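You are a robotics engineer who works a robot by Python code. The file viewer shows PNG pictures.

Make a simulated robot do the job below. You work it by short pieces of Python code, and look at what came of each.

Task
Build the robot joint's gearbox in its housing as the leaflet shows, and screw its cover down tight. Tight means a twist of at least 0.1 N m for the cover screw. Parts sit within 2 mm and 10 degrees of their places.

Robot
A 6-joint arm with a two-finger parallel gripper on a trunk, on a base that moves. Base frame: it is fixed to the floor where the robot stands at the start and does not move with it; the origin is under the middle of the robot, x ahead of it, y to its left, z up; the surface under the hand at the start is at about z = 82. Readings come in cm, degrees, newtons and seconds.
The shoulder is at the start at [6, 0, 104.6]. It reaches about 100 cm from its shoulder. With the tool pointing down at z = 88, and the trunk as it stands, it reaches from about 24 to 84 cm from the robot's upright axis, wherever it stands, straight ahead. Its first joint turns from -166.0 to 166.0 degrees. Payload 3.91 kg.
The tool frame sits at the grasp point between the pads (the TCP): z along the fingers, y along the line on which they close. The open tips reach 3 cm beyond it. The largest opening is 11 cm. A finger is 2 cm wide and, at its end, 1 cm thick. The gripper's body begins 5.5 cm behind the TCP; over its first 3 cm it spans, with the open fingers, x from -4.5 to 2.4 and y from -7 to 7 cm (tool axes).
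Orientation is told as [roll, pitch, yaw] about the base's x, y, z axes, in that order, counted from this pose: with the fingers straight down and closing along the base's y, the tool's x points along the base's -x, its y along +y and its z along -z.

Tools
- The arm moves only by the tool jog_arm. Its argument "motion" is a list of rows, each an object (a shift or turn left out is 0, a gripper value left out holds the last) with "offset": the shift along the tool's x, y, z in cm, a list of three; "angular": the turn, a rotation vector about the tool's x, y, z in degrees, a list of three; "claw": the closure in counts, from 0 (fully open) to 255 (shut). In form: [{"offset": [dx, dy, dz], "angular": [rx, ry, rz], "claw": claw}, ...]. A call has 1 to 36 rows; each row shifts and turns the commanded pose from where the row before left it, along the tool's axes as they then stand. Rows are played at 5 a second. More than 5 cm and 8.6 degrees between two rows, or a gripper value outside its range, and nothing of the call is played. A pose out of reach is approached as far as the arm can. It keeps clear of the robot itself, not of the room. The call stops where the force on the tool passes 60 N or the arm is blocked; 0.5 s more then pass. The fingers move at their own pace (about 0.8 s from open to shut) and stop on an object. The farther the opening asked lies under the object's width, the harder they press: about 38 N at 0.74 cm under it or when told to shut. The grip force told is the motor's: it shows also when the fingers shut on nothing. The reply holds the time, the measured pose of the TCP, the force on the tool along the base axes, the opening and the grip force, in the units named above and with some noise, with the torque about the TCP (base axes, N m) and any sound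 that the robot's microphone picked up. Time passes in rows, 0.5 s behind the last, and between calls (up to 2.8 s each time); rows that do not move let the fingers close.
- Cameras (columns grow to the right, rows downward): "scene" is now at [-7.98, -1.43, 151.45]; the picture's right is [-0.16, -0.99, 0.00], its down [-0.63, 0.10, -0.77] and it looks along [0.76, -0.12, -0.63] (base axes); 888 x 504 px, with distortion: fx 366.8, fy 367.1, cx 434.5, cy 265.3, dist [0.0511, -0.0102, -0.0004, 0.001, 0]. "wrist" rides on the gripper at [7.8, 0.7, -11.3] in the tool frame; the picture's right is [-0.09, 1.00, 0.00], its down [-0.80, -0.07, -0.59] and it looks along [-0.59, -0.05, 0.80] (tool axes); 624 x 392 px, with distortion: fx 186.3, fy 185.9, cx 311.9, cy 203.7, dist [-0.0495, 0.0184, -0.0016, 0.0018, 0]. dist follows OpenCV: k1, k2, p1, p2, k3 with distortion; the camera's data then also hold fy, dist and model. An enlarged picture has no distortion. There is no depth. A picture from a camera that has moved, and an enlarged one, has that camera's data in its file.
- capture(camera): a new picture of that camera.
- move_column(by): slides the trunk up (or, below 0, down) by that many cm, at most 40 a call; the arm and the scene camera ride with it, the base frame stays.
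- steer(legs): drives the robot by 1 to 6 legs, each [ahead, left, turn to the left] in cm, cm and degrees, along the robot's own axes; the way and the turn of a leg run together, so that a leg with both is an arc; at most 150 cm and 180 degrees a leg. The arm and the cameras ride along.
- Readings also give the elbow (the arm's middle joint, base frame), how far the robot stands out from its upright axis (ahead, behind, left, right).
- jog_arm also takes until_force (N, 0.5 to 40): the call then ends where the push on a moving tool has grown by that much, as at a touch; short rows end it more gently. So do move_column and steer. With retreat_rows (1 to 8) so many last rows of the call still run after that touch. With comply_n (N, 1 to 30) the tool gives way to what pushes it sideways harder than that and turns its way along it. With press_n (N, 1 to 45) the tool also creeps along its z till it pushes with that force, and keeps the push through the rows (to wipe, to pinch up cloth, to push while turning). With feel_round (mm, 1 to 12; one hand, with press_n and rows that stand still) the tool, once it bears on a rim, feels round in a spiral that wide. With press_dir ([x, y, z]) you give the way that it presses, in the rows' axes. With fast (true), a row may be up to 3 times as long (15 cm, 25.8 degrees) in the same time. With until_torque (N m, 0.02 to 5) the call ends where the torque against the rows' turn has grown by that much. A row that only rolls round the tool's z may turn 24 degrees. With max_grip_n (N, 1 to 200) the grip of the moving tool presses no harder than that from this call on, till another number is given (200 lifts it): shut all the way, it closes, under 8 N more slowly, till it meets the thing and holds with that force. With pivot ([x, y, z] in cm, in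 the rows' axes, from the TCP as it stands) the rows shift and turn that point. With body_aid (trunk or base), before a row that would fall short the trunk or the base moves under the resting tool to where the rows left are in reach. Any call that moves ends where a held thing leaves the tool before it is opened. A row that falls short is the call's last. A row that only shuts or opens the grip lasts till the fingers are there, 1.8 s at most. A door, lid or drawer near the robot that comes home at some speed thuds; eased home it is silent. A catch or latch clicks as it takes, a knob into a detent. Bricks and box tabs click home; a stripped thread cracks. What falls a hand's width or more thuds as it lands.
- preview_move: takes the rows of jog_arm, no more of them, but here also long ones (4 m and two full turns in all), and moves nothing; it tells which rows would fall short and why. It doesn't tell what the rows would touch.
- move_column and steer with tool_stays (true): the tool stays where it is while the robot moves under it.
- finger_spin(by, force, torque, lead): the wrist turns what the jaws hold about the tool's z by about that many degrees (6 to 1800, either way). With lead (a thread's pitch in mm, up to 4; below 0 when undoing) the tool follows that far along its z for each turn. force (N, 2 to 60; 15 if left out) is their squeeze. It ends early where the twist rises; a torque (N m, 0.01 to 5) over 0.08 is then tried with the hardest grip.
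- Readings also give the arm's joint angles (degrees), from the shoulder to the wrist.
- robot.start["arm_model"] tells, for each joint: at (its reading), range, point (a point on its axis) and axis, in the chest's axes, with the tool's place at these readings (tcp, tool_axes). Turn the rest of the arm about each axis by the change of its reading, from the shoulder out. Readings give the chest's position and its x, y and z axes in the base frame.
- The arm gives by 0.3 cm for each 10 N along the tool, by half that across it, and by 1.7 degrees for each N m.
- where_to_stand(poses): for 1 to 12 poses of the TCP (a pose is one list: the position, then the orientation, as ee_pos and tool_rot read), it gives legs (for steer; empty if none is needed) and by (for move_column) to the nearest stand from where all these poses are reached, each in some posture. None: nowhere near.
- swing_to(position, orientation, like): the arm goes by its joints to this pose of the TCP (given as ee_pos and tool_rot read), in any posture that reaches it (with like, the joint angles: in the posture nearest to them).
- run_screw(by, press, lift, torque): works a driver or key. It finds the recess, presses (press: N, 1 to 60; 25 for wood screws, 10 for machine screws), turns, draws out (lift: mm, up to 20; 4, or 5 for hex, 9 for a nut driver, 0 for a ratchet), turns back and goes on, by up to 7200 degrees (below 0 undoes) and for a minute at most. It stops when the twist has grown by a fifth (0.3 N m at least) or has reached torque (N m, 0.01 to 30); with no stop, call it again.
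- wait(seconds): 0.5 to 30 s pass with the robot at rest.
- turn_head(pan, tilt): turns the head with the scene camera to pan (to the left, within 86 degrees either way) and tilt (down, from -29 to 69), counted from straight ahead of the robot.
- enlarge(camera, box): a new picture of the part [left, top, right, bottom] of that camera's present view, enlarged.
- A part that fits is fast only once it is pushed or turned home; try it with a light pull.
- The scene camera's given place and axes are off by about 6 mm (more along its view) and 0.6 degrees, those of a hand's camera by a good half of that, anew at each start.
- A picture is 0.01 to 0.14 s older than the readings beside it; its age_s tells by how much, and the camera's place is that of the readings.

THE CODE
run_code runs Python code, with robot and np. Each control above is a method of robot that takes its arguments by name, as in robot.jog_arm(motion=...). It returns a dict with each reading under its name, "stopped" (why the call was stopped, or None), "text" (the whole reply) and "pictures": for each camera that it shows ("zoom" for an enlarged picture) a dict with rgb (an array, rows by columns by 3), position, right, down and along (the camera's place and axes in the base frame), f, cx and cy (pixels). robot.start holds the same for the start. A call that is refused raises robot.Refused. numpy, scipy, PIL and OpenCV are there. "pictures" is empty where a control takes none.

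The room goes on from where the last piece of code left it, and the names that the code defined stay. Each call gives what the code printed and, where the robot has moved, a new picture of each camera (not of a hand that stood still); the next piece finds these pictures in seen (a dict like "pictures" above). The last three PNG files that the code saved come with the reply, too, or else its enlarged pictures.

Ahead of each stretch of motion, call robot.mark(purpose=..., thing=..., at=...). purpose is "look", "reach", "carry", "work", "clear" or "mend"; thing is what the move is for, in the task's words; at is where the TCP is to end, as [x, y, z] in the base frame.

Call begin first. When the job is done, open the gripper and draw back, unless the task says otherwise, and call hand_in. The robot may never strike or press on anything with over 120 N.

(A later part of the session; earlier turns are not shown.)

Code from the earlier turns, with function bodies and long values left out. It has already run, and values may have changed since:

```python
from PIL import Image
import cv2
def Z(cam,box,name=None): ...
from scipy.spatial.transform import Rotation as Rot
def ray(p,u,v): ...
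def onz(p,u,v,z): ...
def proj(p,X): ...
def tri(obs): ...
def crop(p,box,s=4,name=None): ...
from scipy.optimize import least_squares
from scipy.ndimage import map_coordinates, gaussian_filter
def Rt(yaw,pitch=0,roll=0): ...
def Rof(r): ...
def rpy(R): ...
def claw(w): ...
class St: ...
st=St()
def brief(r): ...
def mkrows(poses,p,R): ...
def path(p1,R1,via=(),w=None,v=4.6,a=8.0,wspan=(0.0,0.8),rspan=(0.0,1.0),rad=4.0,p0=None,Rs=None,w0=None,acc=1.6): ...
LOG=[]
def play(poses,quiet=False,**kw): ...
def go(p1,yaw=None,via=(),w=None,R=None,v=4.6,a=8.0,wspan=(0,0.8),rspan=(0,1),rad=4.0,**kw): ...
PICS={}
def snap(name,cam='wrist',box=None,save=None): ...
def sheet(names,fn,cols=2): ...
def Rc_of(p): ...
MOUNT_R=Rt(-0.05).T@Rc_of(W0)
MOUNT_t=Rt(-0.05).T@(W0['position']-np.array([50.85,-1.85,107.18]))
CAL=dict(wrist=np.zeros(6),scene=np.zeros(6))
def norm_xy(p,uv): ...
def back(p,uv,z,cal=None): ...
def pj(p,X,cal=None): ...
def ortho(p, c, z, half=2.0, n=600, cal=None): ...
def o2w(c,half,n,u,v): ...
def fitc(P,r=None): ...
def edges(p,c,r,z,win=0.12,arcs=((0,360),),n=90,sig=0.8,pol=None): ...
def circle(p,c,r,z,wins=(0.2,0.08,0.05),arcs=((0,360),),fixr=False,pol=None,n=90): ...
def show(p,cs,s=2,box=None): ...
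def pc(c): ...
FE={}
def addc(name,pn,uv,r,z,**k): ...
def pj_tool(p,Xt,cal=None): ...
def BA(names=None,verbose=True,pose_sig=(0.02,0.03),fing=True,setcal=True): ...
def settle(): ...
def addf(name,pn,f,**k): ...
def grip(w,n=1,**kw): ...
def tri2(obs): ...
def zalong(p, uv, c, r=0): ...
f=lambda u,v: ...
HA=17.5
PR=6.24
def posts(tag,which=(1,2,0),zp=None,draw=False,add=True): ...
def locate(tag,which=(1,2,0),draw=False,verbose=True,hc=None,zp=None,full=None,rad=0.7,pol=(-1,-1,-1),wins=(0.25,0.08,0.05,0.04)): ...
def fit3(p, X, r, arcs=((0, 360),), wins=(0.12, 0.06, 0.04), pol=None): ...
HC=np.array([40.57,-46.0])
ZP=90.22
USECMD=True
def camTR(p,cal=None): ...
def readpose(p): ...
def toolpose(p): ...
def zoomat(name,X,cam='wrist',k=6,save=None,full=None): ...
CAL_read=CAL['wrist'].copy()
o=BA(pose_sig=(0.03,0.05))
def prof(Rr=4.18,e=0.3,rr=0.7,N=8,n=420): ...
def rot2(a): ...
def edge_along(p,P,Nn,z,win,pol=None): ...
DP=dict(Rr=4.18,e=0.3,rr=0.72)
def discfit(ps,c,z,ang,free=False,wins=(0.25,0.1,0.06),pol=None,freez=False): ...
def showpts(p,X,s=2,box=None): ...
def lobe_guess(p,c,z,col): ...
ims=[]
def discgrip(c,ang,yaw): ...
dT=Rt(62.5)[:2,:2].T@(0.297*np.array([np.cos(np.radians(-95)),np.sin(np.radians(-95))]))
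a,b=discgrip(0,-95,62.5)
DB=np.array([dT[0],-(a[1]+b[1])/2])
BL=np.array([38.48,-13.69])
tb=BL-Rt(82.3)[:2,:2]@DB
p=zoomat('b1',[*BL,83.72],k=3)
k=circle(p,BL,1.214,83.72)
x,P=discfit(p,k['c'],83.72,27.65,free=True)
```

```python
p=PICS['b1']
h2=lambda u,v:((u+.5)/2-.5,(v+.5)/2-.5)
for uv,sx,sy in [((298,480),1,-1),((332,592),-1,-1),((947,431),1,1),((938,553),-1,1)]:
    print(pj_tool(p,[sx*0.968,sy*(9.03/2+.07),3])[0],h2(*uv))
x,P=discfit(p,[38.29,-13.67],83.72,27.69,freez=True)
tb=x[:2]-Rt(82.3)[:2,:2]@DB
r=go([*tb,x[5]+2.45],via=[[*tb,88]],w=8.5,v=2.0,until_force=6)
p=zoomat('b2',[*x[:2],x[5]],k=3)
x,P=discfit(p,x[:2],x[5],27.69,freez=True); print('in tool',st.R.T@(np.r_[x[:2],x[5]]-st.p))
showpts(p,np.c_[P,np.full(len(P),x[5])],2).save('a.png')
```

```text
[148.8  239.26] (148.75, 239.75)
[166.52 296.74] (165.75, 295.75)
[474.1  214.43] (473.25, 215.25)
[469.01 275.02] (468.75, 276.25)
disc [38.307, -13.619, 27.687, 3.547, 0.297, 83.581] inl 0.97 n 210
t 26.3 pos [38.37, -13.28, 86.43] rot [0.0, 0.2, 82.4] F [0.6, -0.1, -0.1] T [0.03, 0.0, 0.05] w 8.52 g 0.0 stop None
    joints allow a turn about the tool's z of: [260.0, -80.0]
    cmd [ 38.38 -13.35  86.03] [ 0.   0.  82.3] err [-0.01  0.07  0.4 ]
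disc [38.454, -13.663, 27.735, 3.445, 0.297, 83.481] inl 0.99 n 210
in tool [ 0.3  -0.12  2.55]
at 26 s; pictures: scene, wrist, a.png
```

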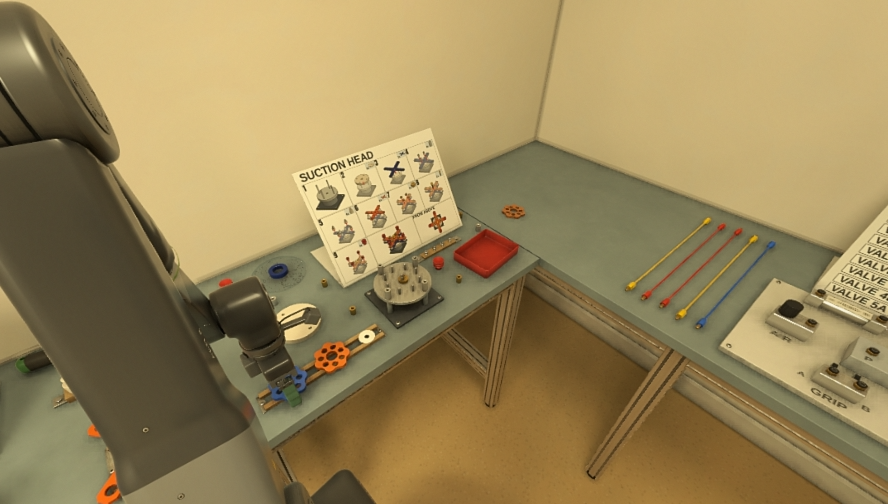

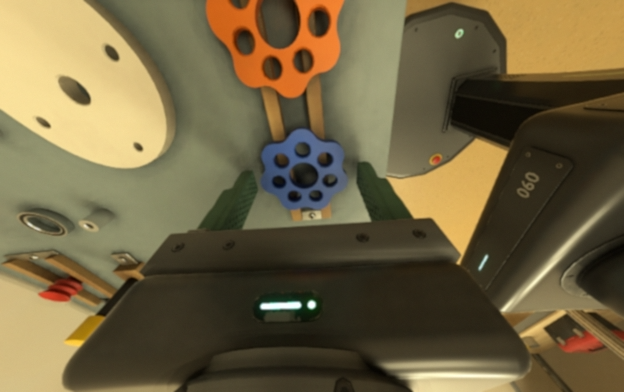

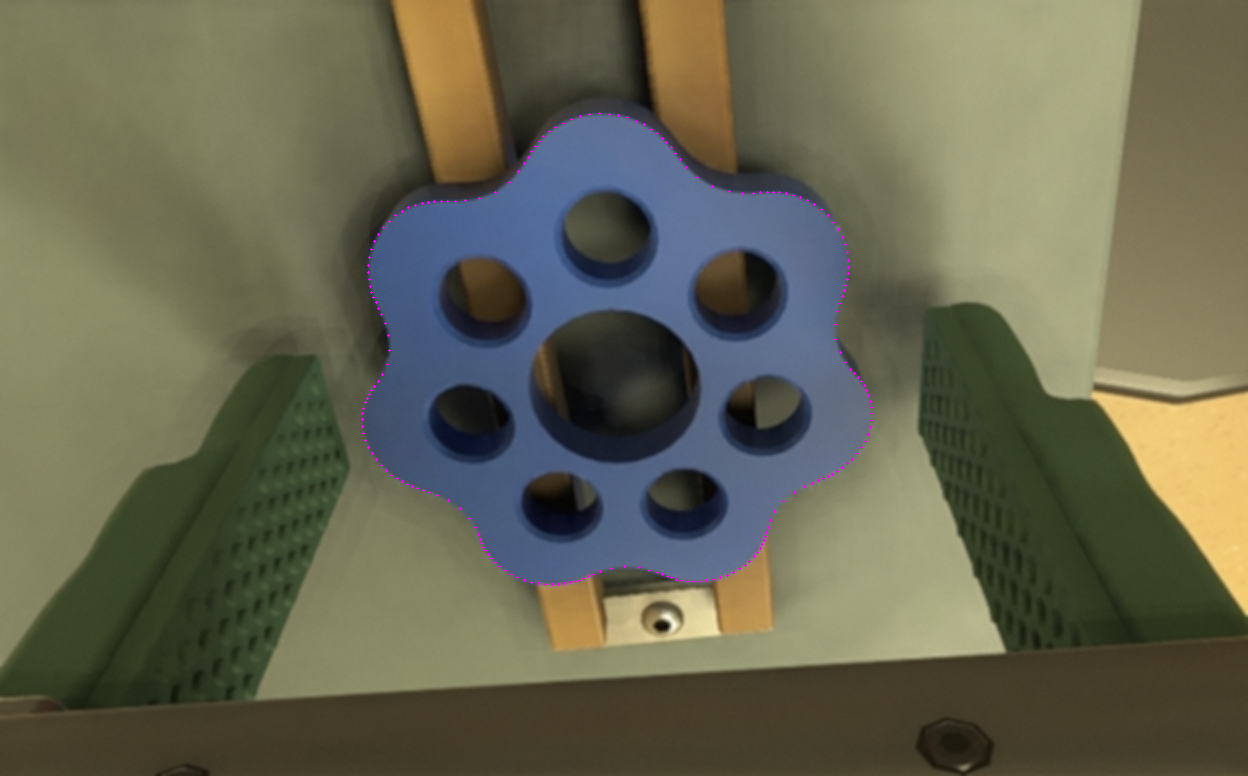

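```python
q=st.p+st.R@np.array([0.03,-0.14,0.1])
r=play([(q,st.R.copy(),8.0),(q,st.R.copy(),6.4)])
print(r['width'])
CB=HC+0.297*np.array([np.cos(np.radians(-95)),np.sin(np.radians(-95))])
tp=CB-Rt(62.5)[:2,:2]@DB
robot.mark(purpose='carry',thing='blue disc',at=[*tp,90.9])
r=go([*tp,94.6],yaw=62.5,via=[st.p+[0,0,11],[*tp,97]],rad=4,rspan=(0.15,0.9))
full=snap('_full'); x=locate('b3',which=(2,3,1,0),full=full,draw='b.png')
p=zoomat('b3',st.p+st.R@[0.27,0,2.45],k=3,full=full)
d,P=discfit(p,CB,st.p[2]-2.45,-95,freez=True); print('in tool',st.R.T@(np.r_[d[:2],d[5]]-st.p))
showpts(p,np.c_[P,np.full(len(P),d[5])],2).save('a.png')
```

```text
t 27.1 pos [38.44, -13.43, 86.11] rot [0.1, 0.1, 82.4] F [0.2, 0.3, 0.5] T [0.0, -0.01, -0.01] w 7.3 g 33.4 stop None
    joints allow a turn about the tool's z of: [260.0, -80.0]
    cmd [ 38.51 -13.4   85.93] [ 0.   0.  82.3] err [-0.07 -0.03  0.18]
7.3
t 30.0 pos [40.7, -46.33, 94.85] rot [-0.2, -0.1, 62.8] F [0.2, -0.2, -0.6] T [0.02, -0.01, 0.01] w 7.23 g 32.6 stop None
    joints allow a turn about the tool's z of: [280.0, -60.0]
    cmd [ 40.7  -46.07  94.6 ] [ 0.   0.  62.5] err [ 0.   -0.26  0.25]
 post 2 d [-0.036, 0.27] r 0.671 inl 0.63
 post 3 d [-0.145, 0.312] r 0.695 inl 0.99
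 post 1 d [-0.049, 0.202] r 0.701 inl 0.66
 post 0 d [-0.161, 0.195] r 0.696 inl 1.00
 housing [40.522, -45.675, 90.041, 17.224]
disc [40.598, -46.275, -94.853, 3.273, 0.297, 92.19] inl 0.89 n 210
in tool [ 0.23 -0.01  2.41]
at 30 s; pictures: scene, wrist, b.png, a.png
```

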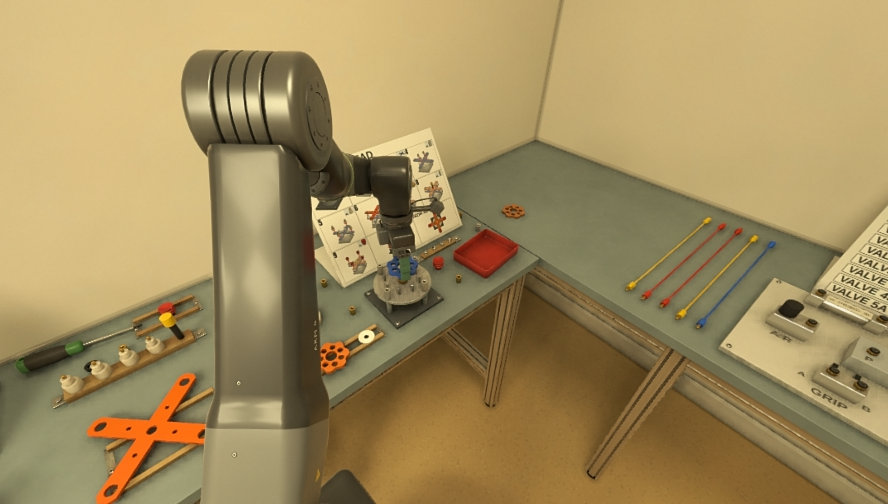

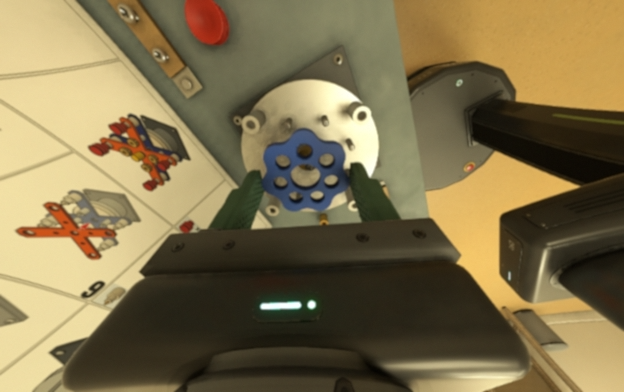

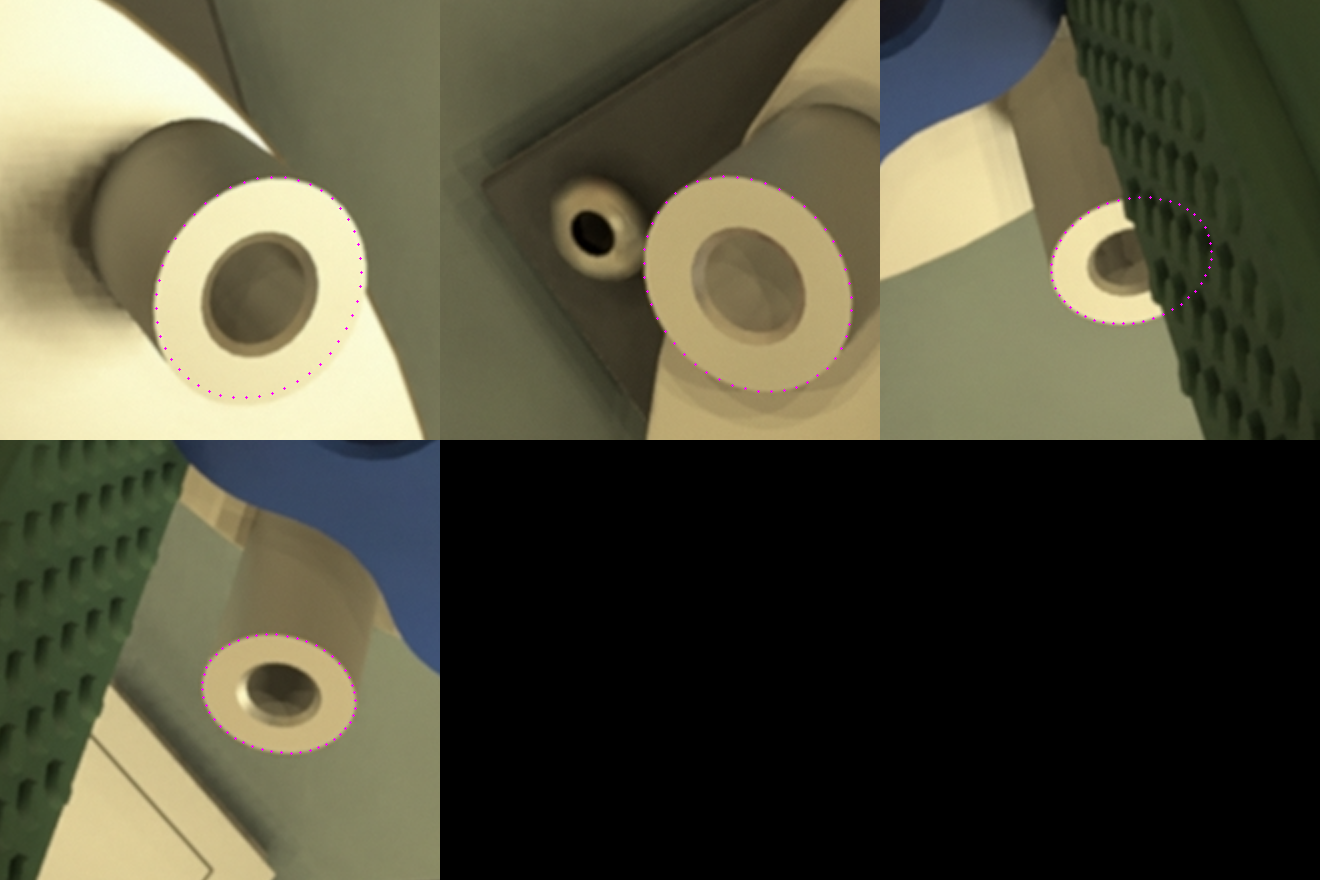

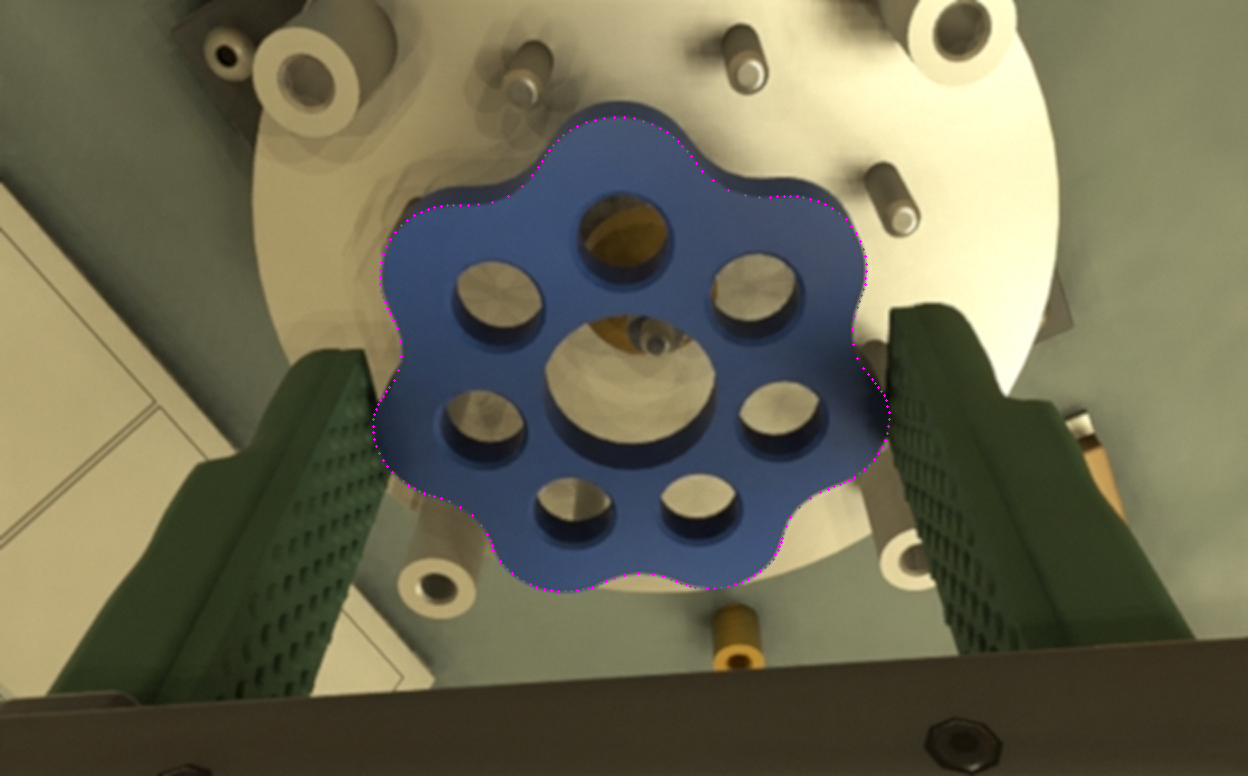

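```python
for k in (3,0,2):
    p=PICS['b3_P%d'%k]; a=np.radians(x[3]+90*k); c=circle(p,x[:2]+PR*np.array([np.cos(a),np.sin(a)]),0.335,x[2],wins=(0.08,0.04,0.025),pol=(1,1,1)); pc(c)
c=circle(PICS['b3'],x[:2],7.15,x[2]-2.65,arcs=((-75,-35),(130,180)),wins=(0.3,0.1),n=200); pc(c)
def edges_w(p,c,r,z,win,pol=None,n=72,arcs=((0,360),)):
    if '_g' not in p: p['_g']=gaussian_filter(p['rgb'].astype(float),(0.8,0.8,0))
    A=np.radians(np.concatenate([np.linspace(a,b,max(3,int(n*(b-a)/360)),endpoint=False) for a,b in arcs])); t=np.linspace(-win,win,41); H,W=p['rgb'].shape[:2]
    X=np.stack([c[0]+(r+t)[None]*np.cos(A)[:,None],c[1]+(r+t)[None]*np.sin(A)[:,None],np.full((len(A),41),z)],-1)
    uv=pj(p,X.reshape(-1,3)).reshape(len(A),41,2)
    ok=(uv.min((1,2))>1)&(uv[...,0].max(1)<W-2)&(uv[...,1].max(1)<H-2); uv=uv[ok]
    if not len(uv): return np.zeros((0,2)),np.zeros(0)
    I=np.stack([map_coordinates(p['_g'][...,k],[uv[...,1],uv[...,0]],order=1) for k in range(3)],-1)
    d=np.gradient(gaussian_filter(I,(0,1.2,0)),axis=1); g=np.linalg.norm(d,axis=2) if pol is None else d@np.array(pol,float)/np.linalg.norm(pol)
    i=np.argmax(g[:,1:-1],1)+1; j=np.arange(len(i)); den=g[j,i-1]-2*g[j,i]+g[j,i+1]
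    dl=np.where(den<0,np.clip(0.5*(g[j,i-1]-g[j,i+1])/np.minimum(den,-1e-9),-1,1),0)
    step=np.linalg.norm(uv[j,i+1]-uv[j,i-1],axis=1)/2
    gg=g[j,i]/step; gg[(i==1)|(i==39)]*=0.1
    return uv[j,i]+dl[:,None]*(uv[j,i+1]-uv[j,i-1])/2, np.clip(gg/10,0,1)
def track(items,x0,wins=(0.25,0.12,0.06,0.035),asig=0.5,zsig=0.5,verbose=True):
    # items: (picture, local xy, dz, radius, polarity[, arcs]); x0: x, y, z, angle
    x=np.array(x0,float)
    for w in wins:
        E=[]
        for it in items:
            p,l,dz,rad,pol=it[:5]; c=x[:2]+rot2(x[3])@np.array(l,float)
            E.append(edges_w(p,c,rad,x[2]+dz,min(w,rad*0.7),pol,arcs=it[5] if len(it)>5 else ((0,360),)))
        def f(y,parts=False):
            out=[]
            for it,(uv,wt) in zip(items,E):
                if len(uv)==0: out.append(np.zeros(0)); continue
                p,l,dz,rad=it[:4]; out.append((np.linalg.norm(back(p,uv,y[2]+dz)[:,:2]-y[:2]-rot2(y[3])@np.array(l,float),axis=1)-rad)*(1 if parts else wt))
            return out if parts else np.concatenate(out+[[(y[3]-x0[3])/asig*0.02,(y[2]-x0[2])/zsig*0.02]])
        x=least_squares(f,x,loss='cauchy',f_scale=max(0.006,w/8)).x
    if verbose: print(' fit',np.round(x,3).tolist(),'inl',[round(float((np.abs(a)<0.02).mean()),2) if len(a) else None for a in f(x,True)])
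    return x
def ploc(k): return PR*np.array([np.cos(np.radians(90*k)),np.sin(np.radians(90*k))])
def locate(tag,which=(0,1,2,3),x0=None,draw=False,full=None,take=True):
    x0=np.r_[HC,ZP,HA] if x0 is None else x0
    if take: full=full or snap('_full')
    items=[]
    for k in which:
        p=zoomat(tag+'_P%d'%k,np.r_[x0[:2]+rot2(x0[3])@ploc(k),x0[2]],full=full) if take else PICS[tag+'_P%d'%k]
        items+=[(p,ploc(k),0,0.702,(-1,-1,-1)),(p,ploc(k),0,0.338,(1,1,1))]
    x=track(items,x0)
    if draw: sheet([show(it[0],[(*(x[:2]+rot2(x[3])@it[1]),x[2],rr_) for rr_ in (0.702,0.338)],2,(190,70,410,290)) for it in items[::2]],draw,4 if len(which)>3 else 3)
    return x
x=locate('b3',take=False,draw='b.png')
locate('h1',which=(),take=False) if False else None
print(locate('h3',which=(1,2),take=False),locate('h4',which=(1,2),take=False))
```

```text
c [42.371, -51.629] r 0.387 z 90.04 inl 1.00 rms 0.0025
c [46.424, -43.869] r 0.316 z 90.04 inl 0.94 rms 0.0083
c [34.568, -47.519] r 0.387 z 90.04 inl 1.00 rms 0.0019
c [40.524, -45.68] r 6.996 z 87.39 inl 0.79 rms 0.0103
 fit [40.524, -45.673, 90.033, 17.221] inl [1.0, 0.06, 0.57, 0.17, 0.61, 0.08, 1.0, 0.07]
 fit [40.517, -45.852, 90.197, 17.538] inl [0.99, 0.43, 0.97, 0.46]
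 fit [40.51, -45.894, 89.988, 17.546] inl [1.0, 0.46, 0.97, 0.46]
[ 40.52 -45.85  90.2   17.54] [ 40.51 -45.89  89.99  17.55]
at 30 s; pictures: b.png
```

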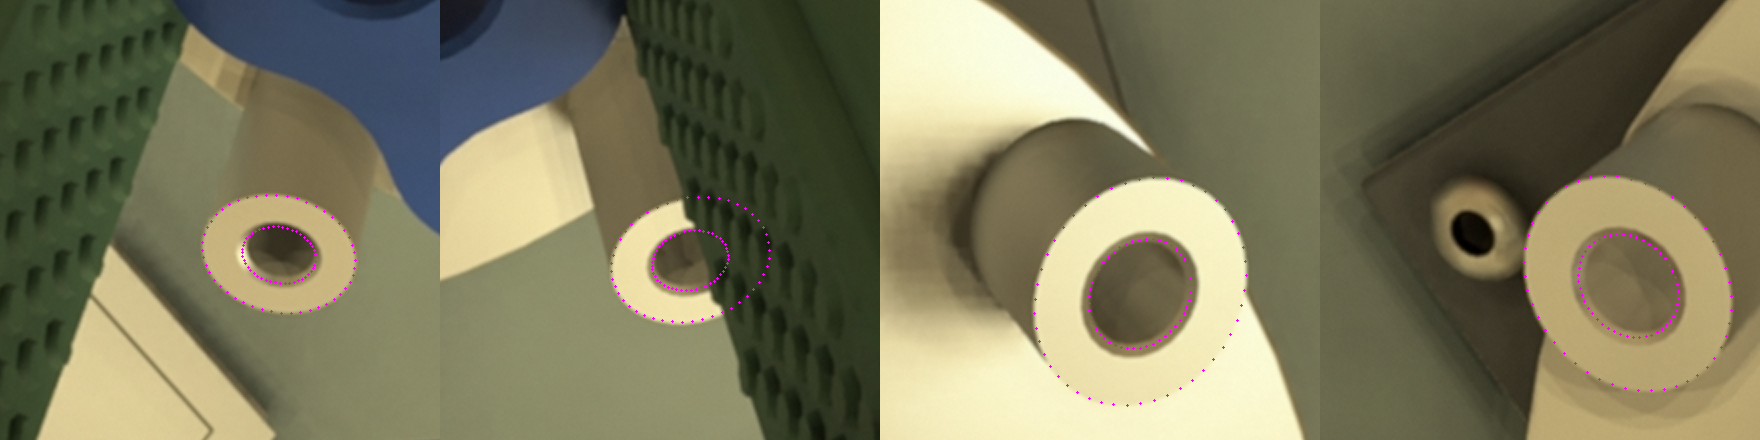

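```python
def locate(tag,which=(0,1,2,3),x0=None,draw=False,full=None,take=True,wins=(0.25,0.12,0.06,0.035)):
    x0=np.r_[HC,ZP,HA] if x0 is None else x0
    if take: full=full or snap('_full')
    items=[]
    for k in which:
        p=zoomat(tag+'_P%d'%k,np.r_[x0[:2]+rot2(x0[3])@ploc(k),x0[2]],full=full) if take else PICS[tag+'_P%d'%k]
        items+=[(p,ploc(k),0,0.702,(-1,-1,-1)),(p,ploc(k),0,0.389,(1,1,1))]
    x=track(items,x0,wins)
    if draw: sheet([show(it[0],[(*(x[:2]+rot2(x[3])@it[1]),x[2],rr_) for rr_ in (0.702,0.389)],2,(190,70,410,290)) for it in items[::2]],draw,4 if len(which)>3 else 3)
    return x
def dirv(a): return np.array([np.cos(np.radians(a)),np.sin(np.radians(a))])
def held(d,dp,dyaw,z=None):
    # new tool pose that moves the held point d by dp and turns it by dyaw about the vertical
    Q=Rot.from_euler('z',dyaw,degrees=True).as_matrix(); d=np.array(d,float)
    return d+np.array(dp)+Q@(st.p-d),Q@st.R
xh=locate('b3',take=False)
tg=xh[:2]+0.297*dirv(xh[3]-112.5)
q,Q=held([d[0],d[1],d[5]],[*(tg-d[:2]),(xh[2]-2.65+0.8+0.3+0.8)-d[5]],xh[3]-112.5-d[2])
r=go(q,R=Q,via=[[q[0],q[1],st.p[2]-0.8]],v=1.0,until_force=4)
full=snap('_full'); xh=locate('b4',x0=xh,which=(2,3),full=full,draw='b.png')
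p=zoomat('b4',st.p+st.R@[0.27,0,2.45],k=3,full=full); Xd=st.p+st.R@[0.23,0,2.41]
d,P=discfit(p,Xd,Xd[2],xh[3]-112.5,freez=True); print('in tool',st.R.T@(np.r_[d[:2],d[5]]-st.p))
p6=zoomat('b4c',Xd,full=full); k=circle(p6,d[:2],1.213,d[5],wins=(0.08,0.04)); pc(k)
tg=xh[:2]+0.297*dirv(xh[3]-112.5); print('need',tg-d[:2],tg-k['c'],xh[3]-112.5-d[2],'gap',d[5]-0.8-(xh[2]-1.85))
show(p6,[k,(*tg,xh[2]-1.85,1.197),(*d[:2],d[5]-0.8,1.213)],3,(130,50,500,340)).save('a.png')
```

```text
fit [40.526, -45.67, 90.034, 17.216] inl [0.99, 0.75, 0.64, 0.54, 0.6, 1.0, 1.0, 1.0]
t 31.5 pos [40.73, -45.88, 91.78] rot [0.0, -0.2, 62.3] F [-0.4, -0.8, -0.7] T [0.02, -0.02, 0.01] w 7.23 g 32.4 stop None
    joints allow a turn about the tool's z of: [280.0, -60.0]
    cmd [ 40.6  -45.76  91.69] [ 0.    0.   62.07] err [ 0.13 -0.12  0.09]
 fit [40.451, -45.798, 90.14, 17.243] inl [0.64, 1.0, 1.0, 0.88]
disc [40.494, -45.971, -95.259, 3.451, 0.297, 89.303] inl 0.89 n 210
in tool [ 0.24 -0.    2.39]
c [40.496, -45.957] r 1.218 z 89.30 inl 1.00 rms 0.0043
need [-0.07 -0.12] [-0.07 -0.14] 0.0023892784845855886 gap 0.21341347206806915
at 32 s; pictures: scene, wrist, b.png, a.png
```

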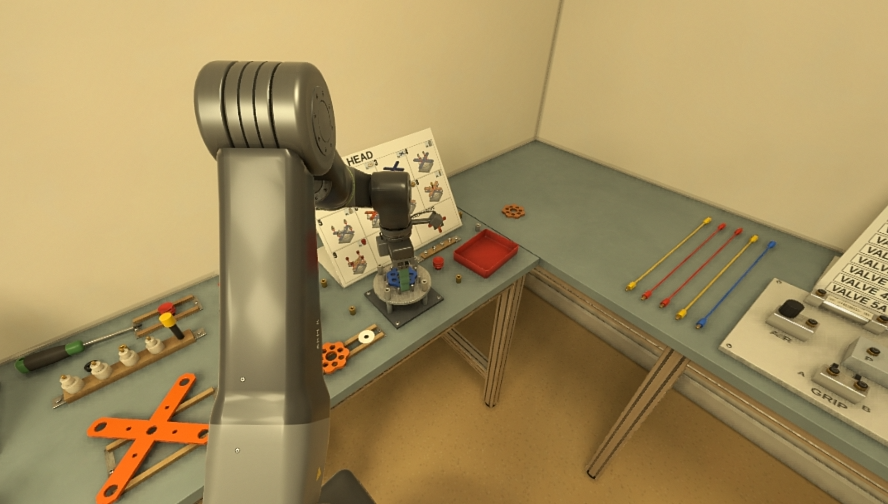

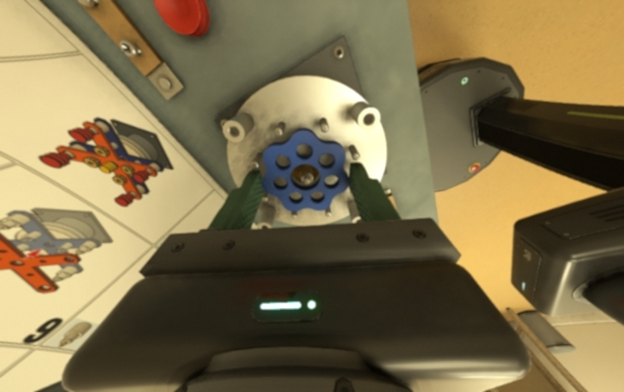

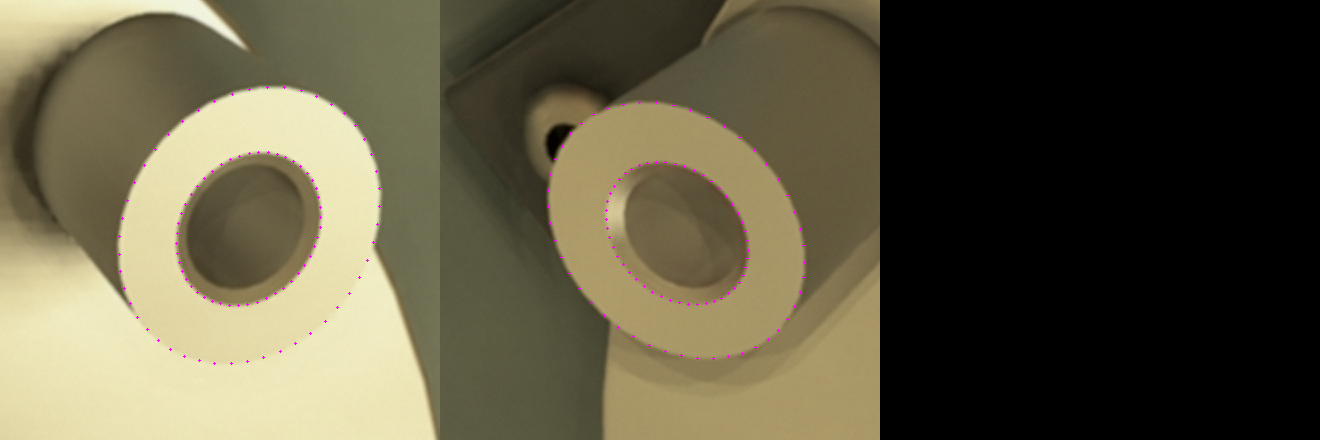

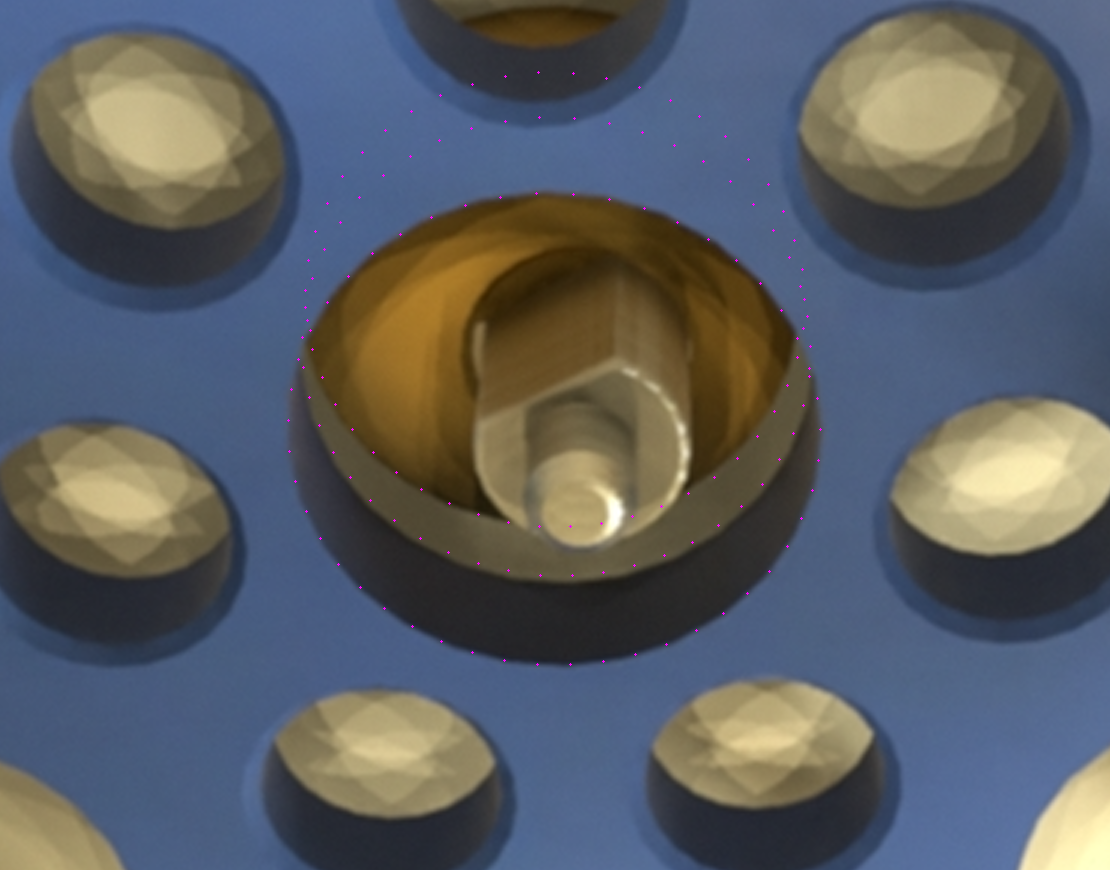

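```python
q=st.p+[-0.07,-0.125,0]
poses=[(q,st.R.copy(),None),(q+[0,0,-0.05],st.R.copy(),None)]+path(q+[0,0,-1.2],st.R,p0=q+[0,0,-0.05],v=0.25)
r=play(poses,until_force=7)
full=snap('_full'); xh=locate('b5',x0=xh,which=(2,3),full=full)
p=zoomat('b5',st.p+st.R@[0.27,0,2.45],k=3,full=full); Xd=st.p+st.R@[0.23,0,2.41]
d,P=discfit(p,Xd,Xd[2],xh[3]-112.5,freez=True); print('in tool',st.R.T@(np.r_[d[:2],d[5]]-st.p))
p6=zoomat('b5c',Xd,full=full,save='a.png')
tg=xh[:2]+0.297*dirv(xh[3]-112.5); print('need',tg-d[:2],xh[3]-112.5-d[2],'top over plate',d[5]-(xh[2]-2.65))
```

```text
t 33.1 pos [40.51, -45.97, 91.78] rot [0.0, -0.1, 62.3] F [0.4, -0.1, 0.9] T [-0.02, -0.04, 0.02] w 7.23 g 32.5 stop stopped in row 5: the force on the tool changed by as much as was asked; the commanded pose now lies on the row's line, as far along as the tool got
    joints allow a turn about the tool's z of: [280.0, -60.0] | stopped in row 5: the force on the tool changed by as much as was asked; the commanded pose now lies on the row's line, as far along as the tool got
    cmd [ 40.51 -45.97  91.78] [ 0.  -0.1 62.3] err [0. 0. 0.]
 fit [40.507, -45.903, 90.388, 17.5] inl [0.62, 1.0, 1.0, 0.89]
disc [40.426, -46.149, -95.009, 3.303, 0.297, 89.331] inl 0.87 n 210
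in tool [ 0.2  -0.01  2.45]
need [ 0.05 -0.05] 0.008385301598821115 top over plate 1.5929907607578997
at 33 s; pictures: scene, wrist, a.png
```

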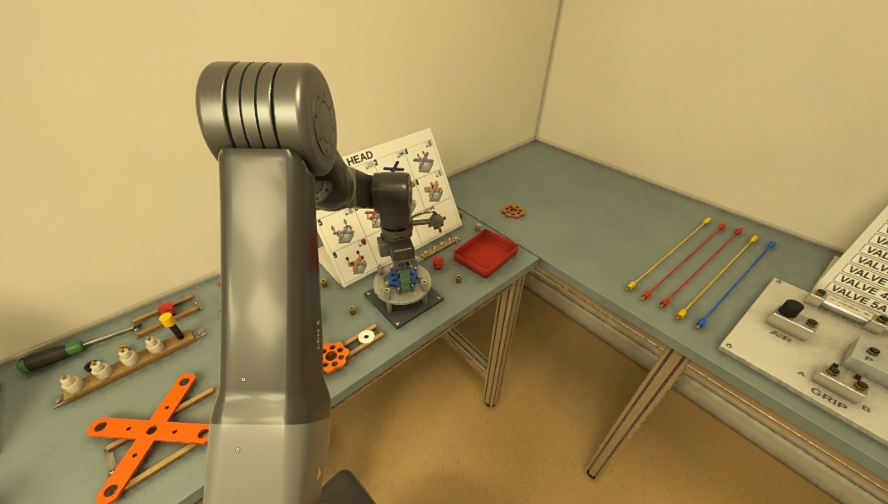

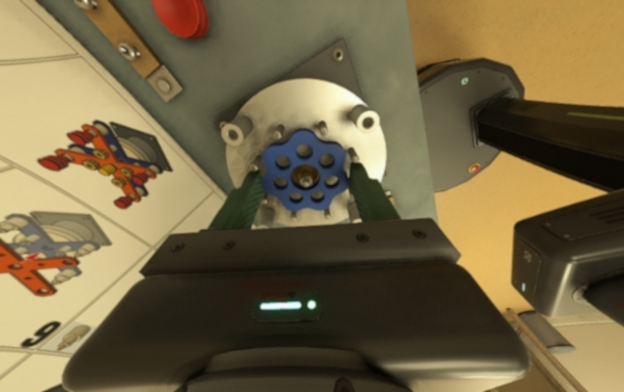

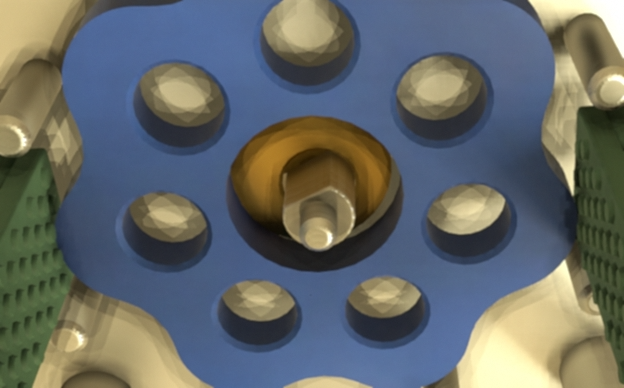

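```python
import re
def play(poses,quiet=False,**kw):
    for i in range(0,len(poses),36):
        ch=poses[i:i+36]; p0,Rs=st.p.copy(),st.R.copy()
        r=robot.jog_arm(motion=mkrows(ch,st.p,st.R),**kw); st.r=r
        m=re.search(r'row (\d+)',r['stopped'] or '')
        n=int(m.group(1)) if m else len(ch)
        ws=[x[2] for x in ch[:n] if x[2] is not None]
        if ws: st.w=ws[-1]
        if 'press_n' in kw or 'comply_n' in kw:
            st.p=np.array(r['ee_pos'],float); st.R=ch[n-1][1].copy() if 'comply_n' not in kw else Rof(r)
            if r['stopped']: break
        elif r['stopped']:
            e=np.array(r['ee_pos'],float)
            if m and "row's line" in r['stopped']:
                a=p0 if n==1 else ch[n-2][0]; b=ch[n-1][0]; L=np.linalg.norm(b-a)
                st.p=a+(b-a)/L*((e-a)@(b-a)/L) if L>1e-6 else b.copy(); st.R=ch[n-1][1].copy()
            else: st.p=e; st.R=Rof(r)
            break
        else: st.p,st.R=ch[-1][0].copy(),ch[-1][1].copy()
    LOG.append((st.p.copy(),rpy(st.R),r['ee_pos'],r['tool_rot'],r['ft_force'],r['stopped']))
    if not quiet:
        brief(r); print('    cmd',st.p,rpy(st.R),'err',np.array(r['ee_pos'])-st.p)
    return r
def brief(r):
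    print('t',r['time_s'],'pos',r['ee_pos'],'rot',r['tool_rot'],'F',r['ft_force'],'T',r['torque'],'w',r['width'],'g',r['gripper_force'],'stop',(r['stopped'] or '')[:200])
    ex=[l for l in r['text'].split('\n') if not l.startswith(('time_s','ee_pos','tool_rot','ft_force','torque','width','gripper_force','joint angles','elbow','trunk','robot x','stands','chest','head pan','joints allow')) and l!=r['stopped']]
    if ex: print('   ',' | '.join(ex))
st.p=np.array([q[0],q[1],91.53]); st.R=Q.copy()
q=st.p+[0.055,-0.045,0.03]
poses=[(q,st.R.copy(),None)]+path(q+[0,0,-1.0],st.R,p0=q,v=0.2)
r=play(poses,until_force=7)
def disc_check(tag,ang,eh,loc=(0.23,0,2.41),which=(2,3)):
    global xh,d
    full=snap('_full'); xh=locate(tag,x0=xh,which=which,full=full)
    Xd=st.p+st.R@np.array(loc); p=zoomat(tag,Xd,k=3,full=full)
    d,P=discfit(p,Xd,Xd[2],xh[3]+ang,freez=True); print('in tool',st.R.T@(np.r_[d[:2],d[5]]-st.p))
    p6=zoomat(tag+'c',Xd,full=full,save='a.png')
    tg=xh[:2]+0.297*dirv(xh[3]+ang); print('need',tg-d[:2],xh[3]+ang-d[2],'top over plate',d[5]-(xh[2]-2.65))
    return tg
tg=disc_check('b6',-112.5,0)
```

```text
t 34.5 pos [40.52, -46.01, 91.78] rot [0.0, -0.2, 62.3] F [-0.2, -0.3, 1.3] T [-0.06, 0.01, 0.0] w 7.23 g 32.4 stop stopped in row 5: the force on the tool changed by as much as was asked; the commanded pose now lies on the row's line, as far along as the tool got
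    cmd [ 40.59 -45.93  91.78] [ 0.    0.   62.07] err [-0.07 -0.08  0.  ]
 fit [40.572, -45.831, 90.396, 17.269] inl [0.62, 1.0, 1.0, 0.88]
disc [40.507, -46.106, -95.303, 3.428, 0.297, 89.321] inl 0.83 n 210
in tool [ 0.19 -0.01  2.46]
need [ 0.04 -0.02] 0.07217703451348711 top over plate 1.5755661641378964
at 35 s; pictures: scene, wrist, a.png
```

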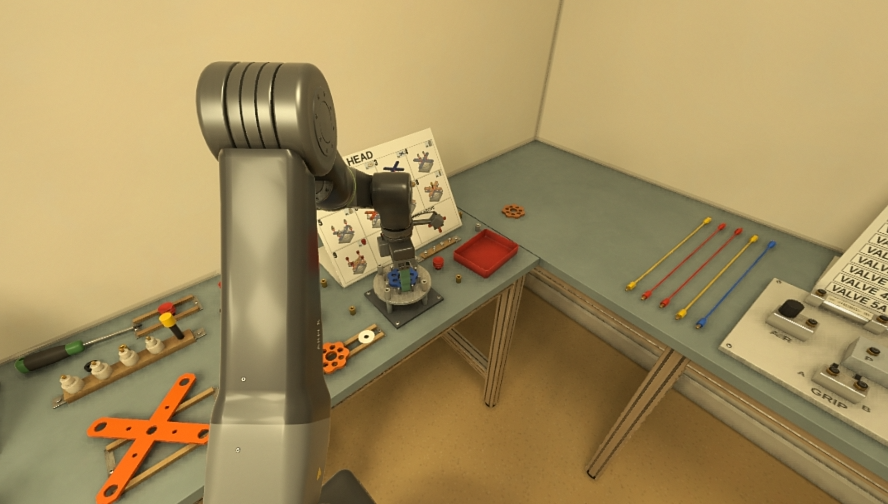

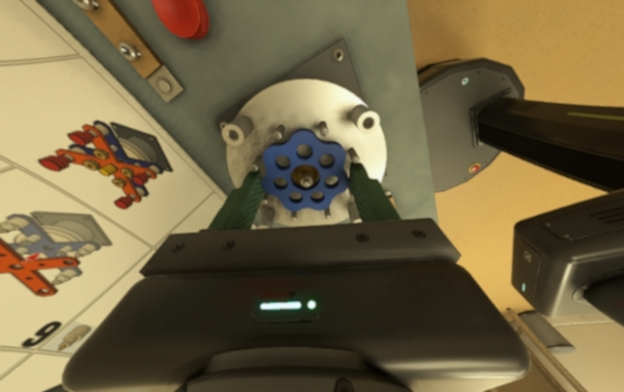

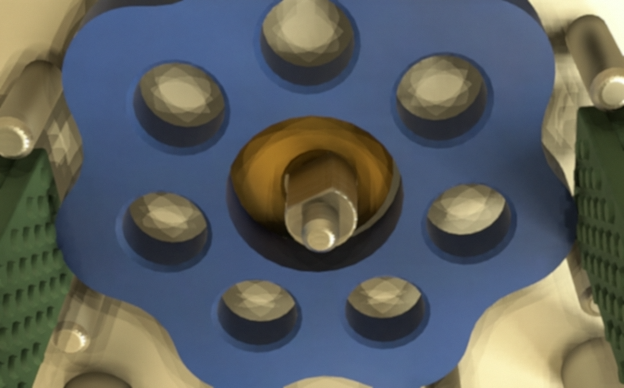

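```python
robot.mark(purpose='work',thing='blue disc',at=[40.6,-45.95,90.9])
r=play([(st.p.copy(),st.R.copy(),None)]*3,press_n=7,feel_round=2)
tg=disc_check('b7',-112.5,0)
```

```text
t 38.1 pos [40.7, -46.12, 90.91] rot [0.3, -0.5, 62.3] F [-0.8, 0.9, 0.5] T [-0.03, 0.02, 0.03] w 7.23 g 32.8 stop stopped in row 3: it sank and bears again, or is held from two sides; the commanded pose is now the measured one
    mean force: [-0.57, 0.53, 4.88] | the tool went since the first touch: [0.1, -0.15, -0.78]
    cmd [ 40.7  -46.12  90.91] [ 0.    0.   62.07] err [0. 0. 0.]
 fit [40.582, -45.875, 90.351, 17.377] inl [0.62, 1.0, 1.0, 0.89]
disc [40.611, -46.303, -95.438, 3.445, 0.297, 88.482] inl 0.94 n 210
in tool [ 0.2  -0.01  2.43]
need [-0.06  0.13] 0.3159662201855582 top over plate 0.781011893909195
at 38 s; pictures: scene, wrist, a.png
```

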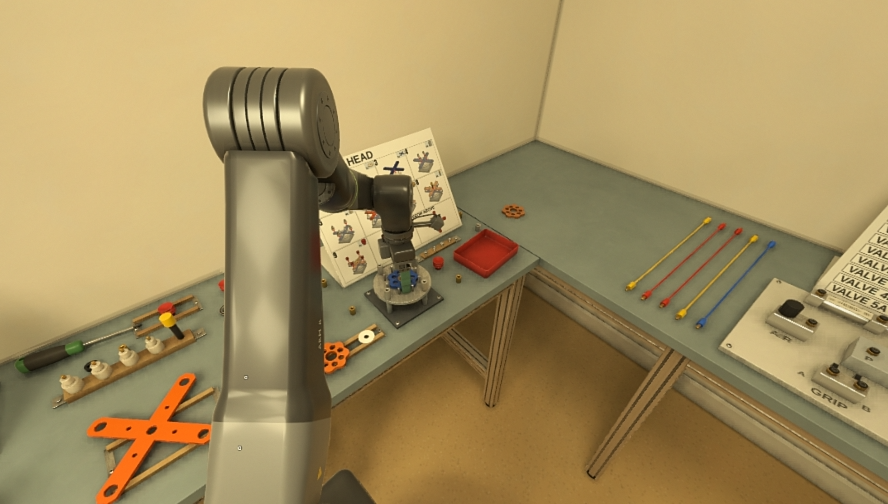

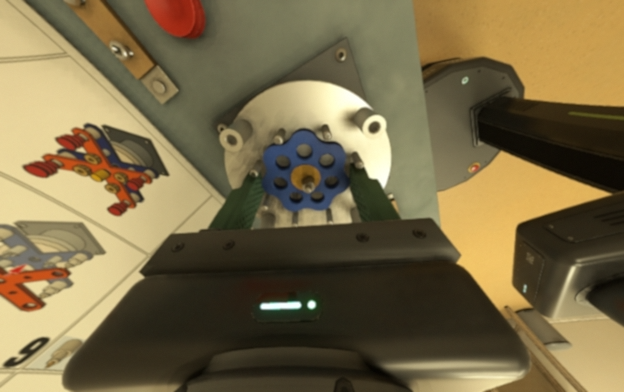

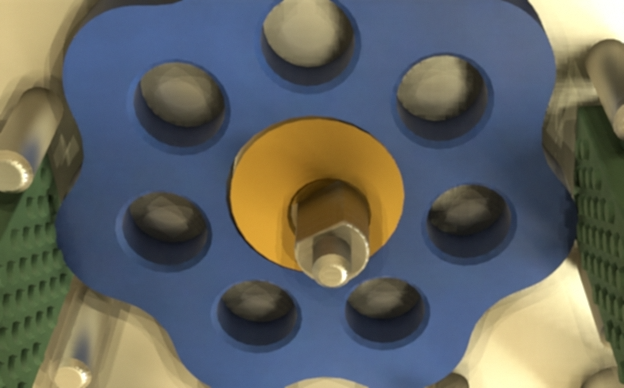

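```python
_play=play
def play(poses,quiet=False,**kw):
    r=_play(poses,quiet=True,**kw)
    if r['stopped'] and 'measured one' in r['stopped']:
        st.p=np.array(r['ee_pos'],float); st.R=Rof(r)
    if not quiet:
        brief(r); print('    cmd',st.p,rpy(st.R),'err',np.array(r['ee_pos'])-st.p)
    return r
st.R=Rof(r)
tg=disc_check('b7',-112.5,0)
p6=PICS['b7c']; zt=xh[2]-2.65+0.79
kc=circle(p6,d[:2],1.197,zt,wins=(0.1,0.05),pol=(-1,0,0.6)); pc(kc); print('cam rel',kc['c']-xh[:2],'disc rel',d[:2]-xh[:2])
show(p6,[(*xh[:2],xh[2]-0.95,0.48),(*xh[:2],xh[2]-0.3,0.17)],4,(210,95,430,300)).save('b.png')
```

```text
fit [40.578, -45.868, 90.312, 17.522] inl [0.64, 1.0, 1.0, 0.89]
disc [40.599, -46.287, -95.286, 147.449, 0.297, 88.514] inl 0.94 n 210
in tool [ 0.22 -0.    2.39]
need [-0.05  0.12] 0.30773404092656165 top over plate 0.8516059257900963
c [40.608, -46.214] r 1.204 z 88.45 inl 0.83 rms 0.0064
cam rel [ 0.03 -0.35] disc rel [ 0.02 -0.42]
at 38 s; pictures: a.png, b.png
```

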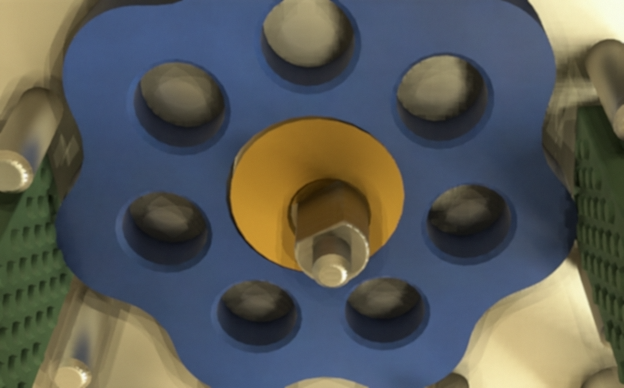

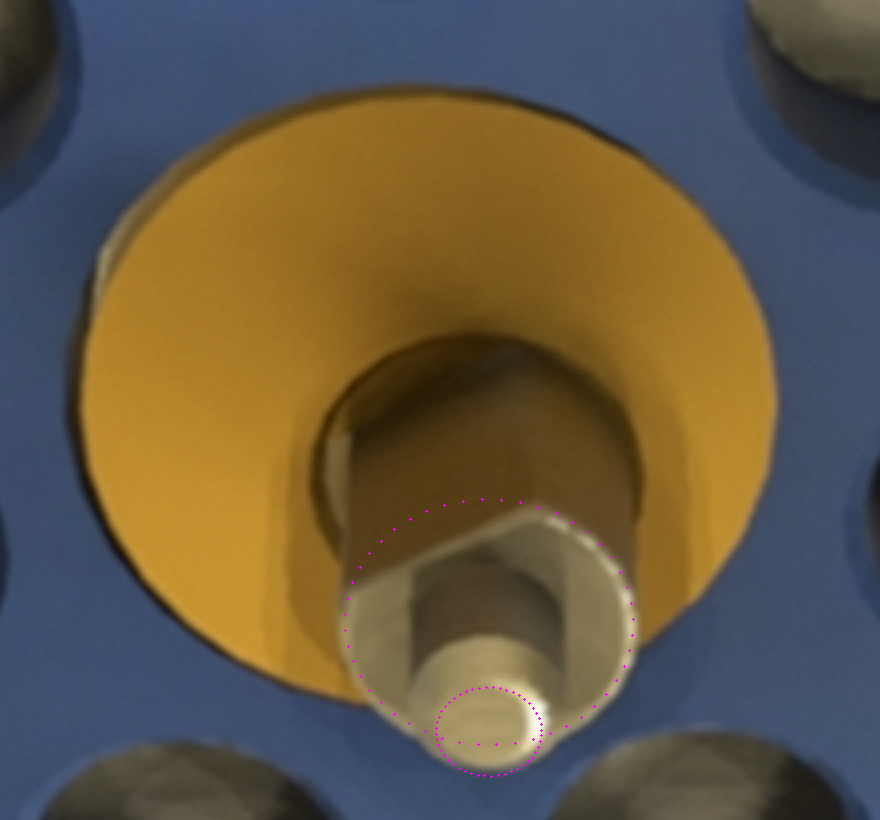

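```python
q,Q=held([d[0],d[1],d[5]],[-0.05,0.10,0.02],0.3)
r=play([(q,Q,None)])
tg=disc_check('b8',-112.5,0)
```

```text
t 38.6 pos [40.74, -46.11, 90.93] rot [0.3, -0.4, 62.4] F [-0.8, -1.3, -0.2] T [-0.01, 0.01, 0.0] w 7.23 g 32.4 stop 
    cmd [ 40.65 -46.02  90.93] [ 0.3 -0.5 62.6] err [ 0.09 -0.09  0.  ]
 fit [40.524, -45.878, 90.328, 17.781] inl [0.64, 1.0, 1.0, 0.9]
disc [40.548, -46.188, -94.98, -140.152, 0.297, 88.535] inl 0.95 n 210
in tool [ 0.22 -0.    2.39]
need [-0.05  0.01] 0.2612382329749181 top over plate 0.857322982309995
at 39 s; pictures: scene, wrist, a.png
```

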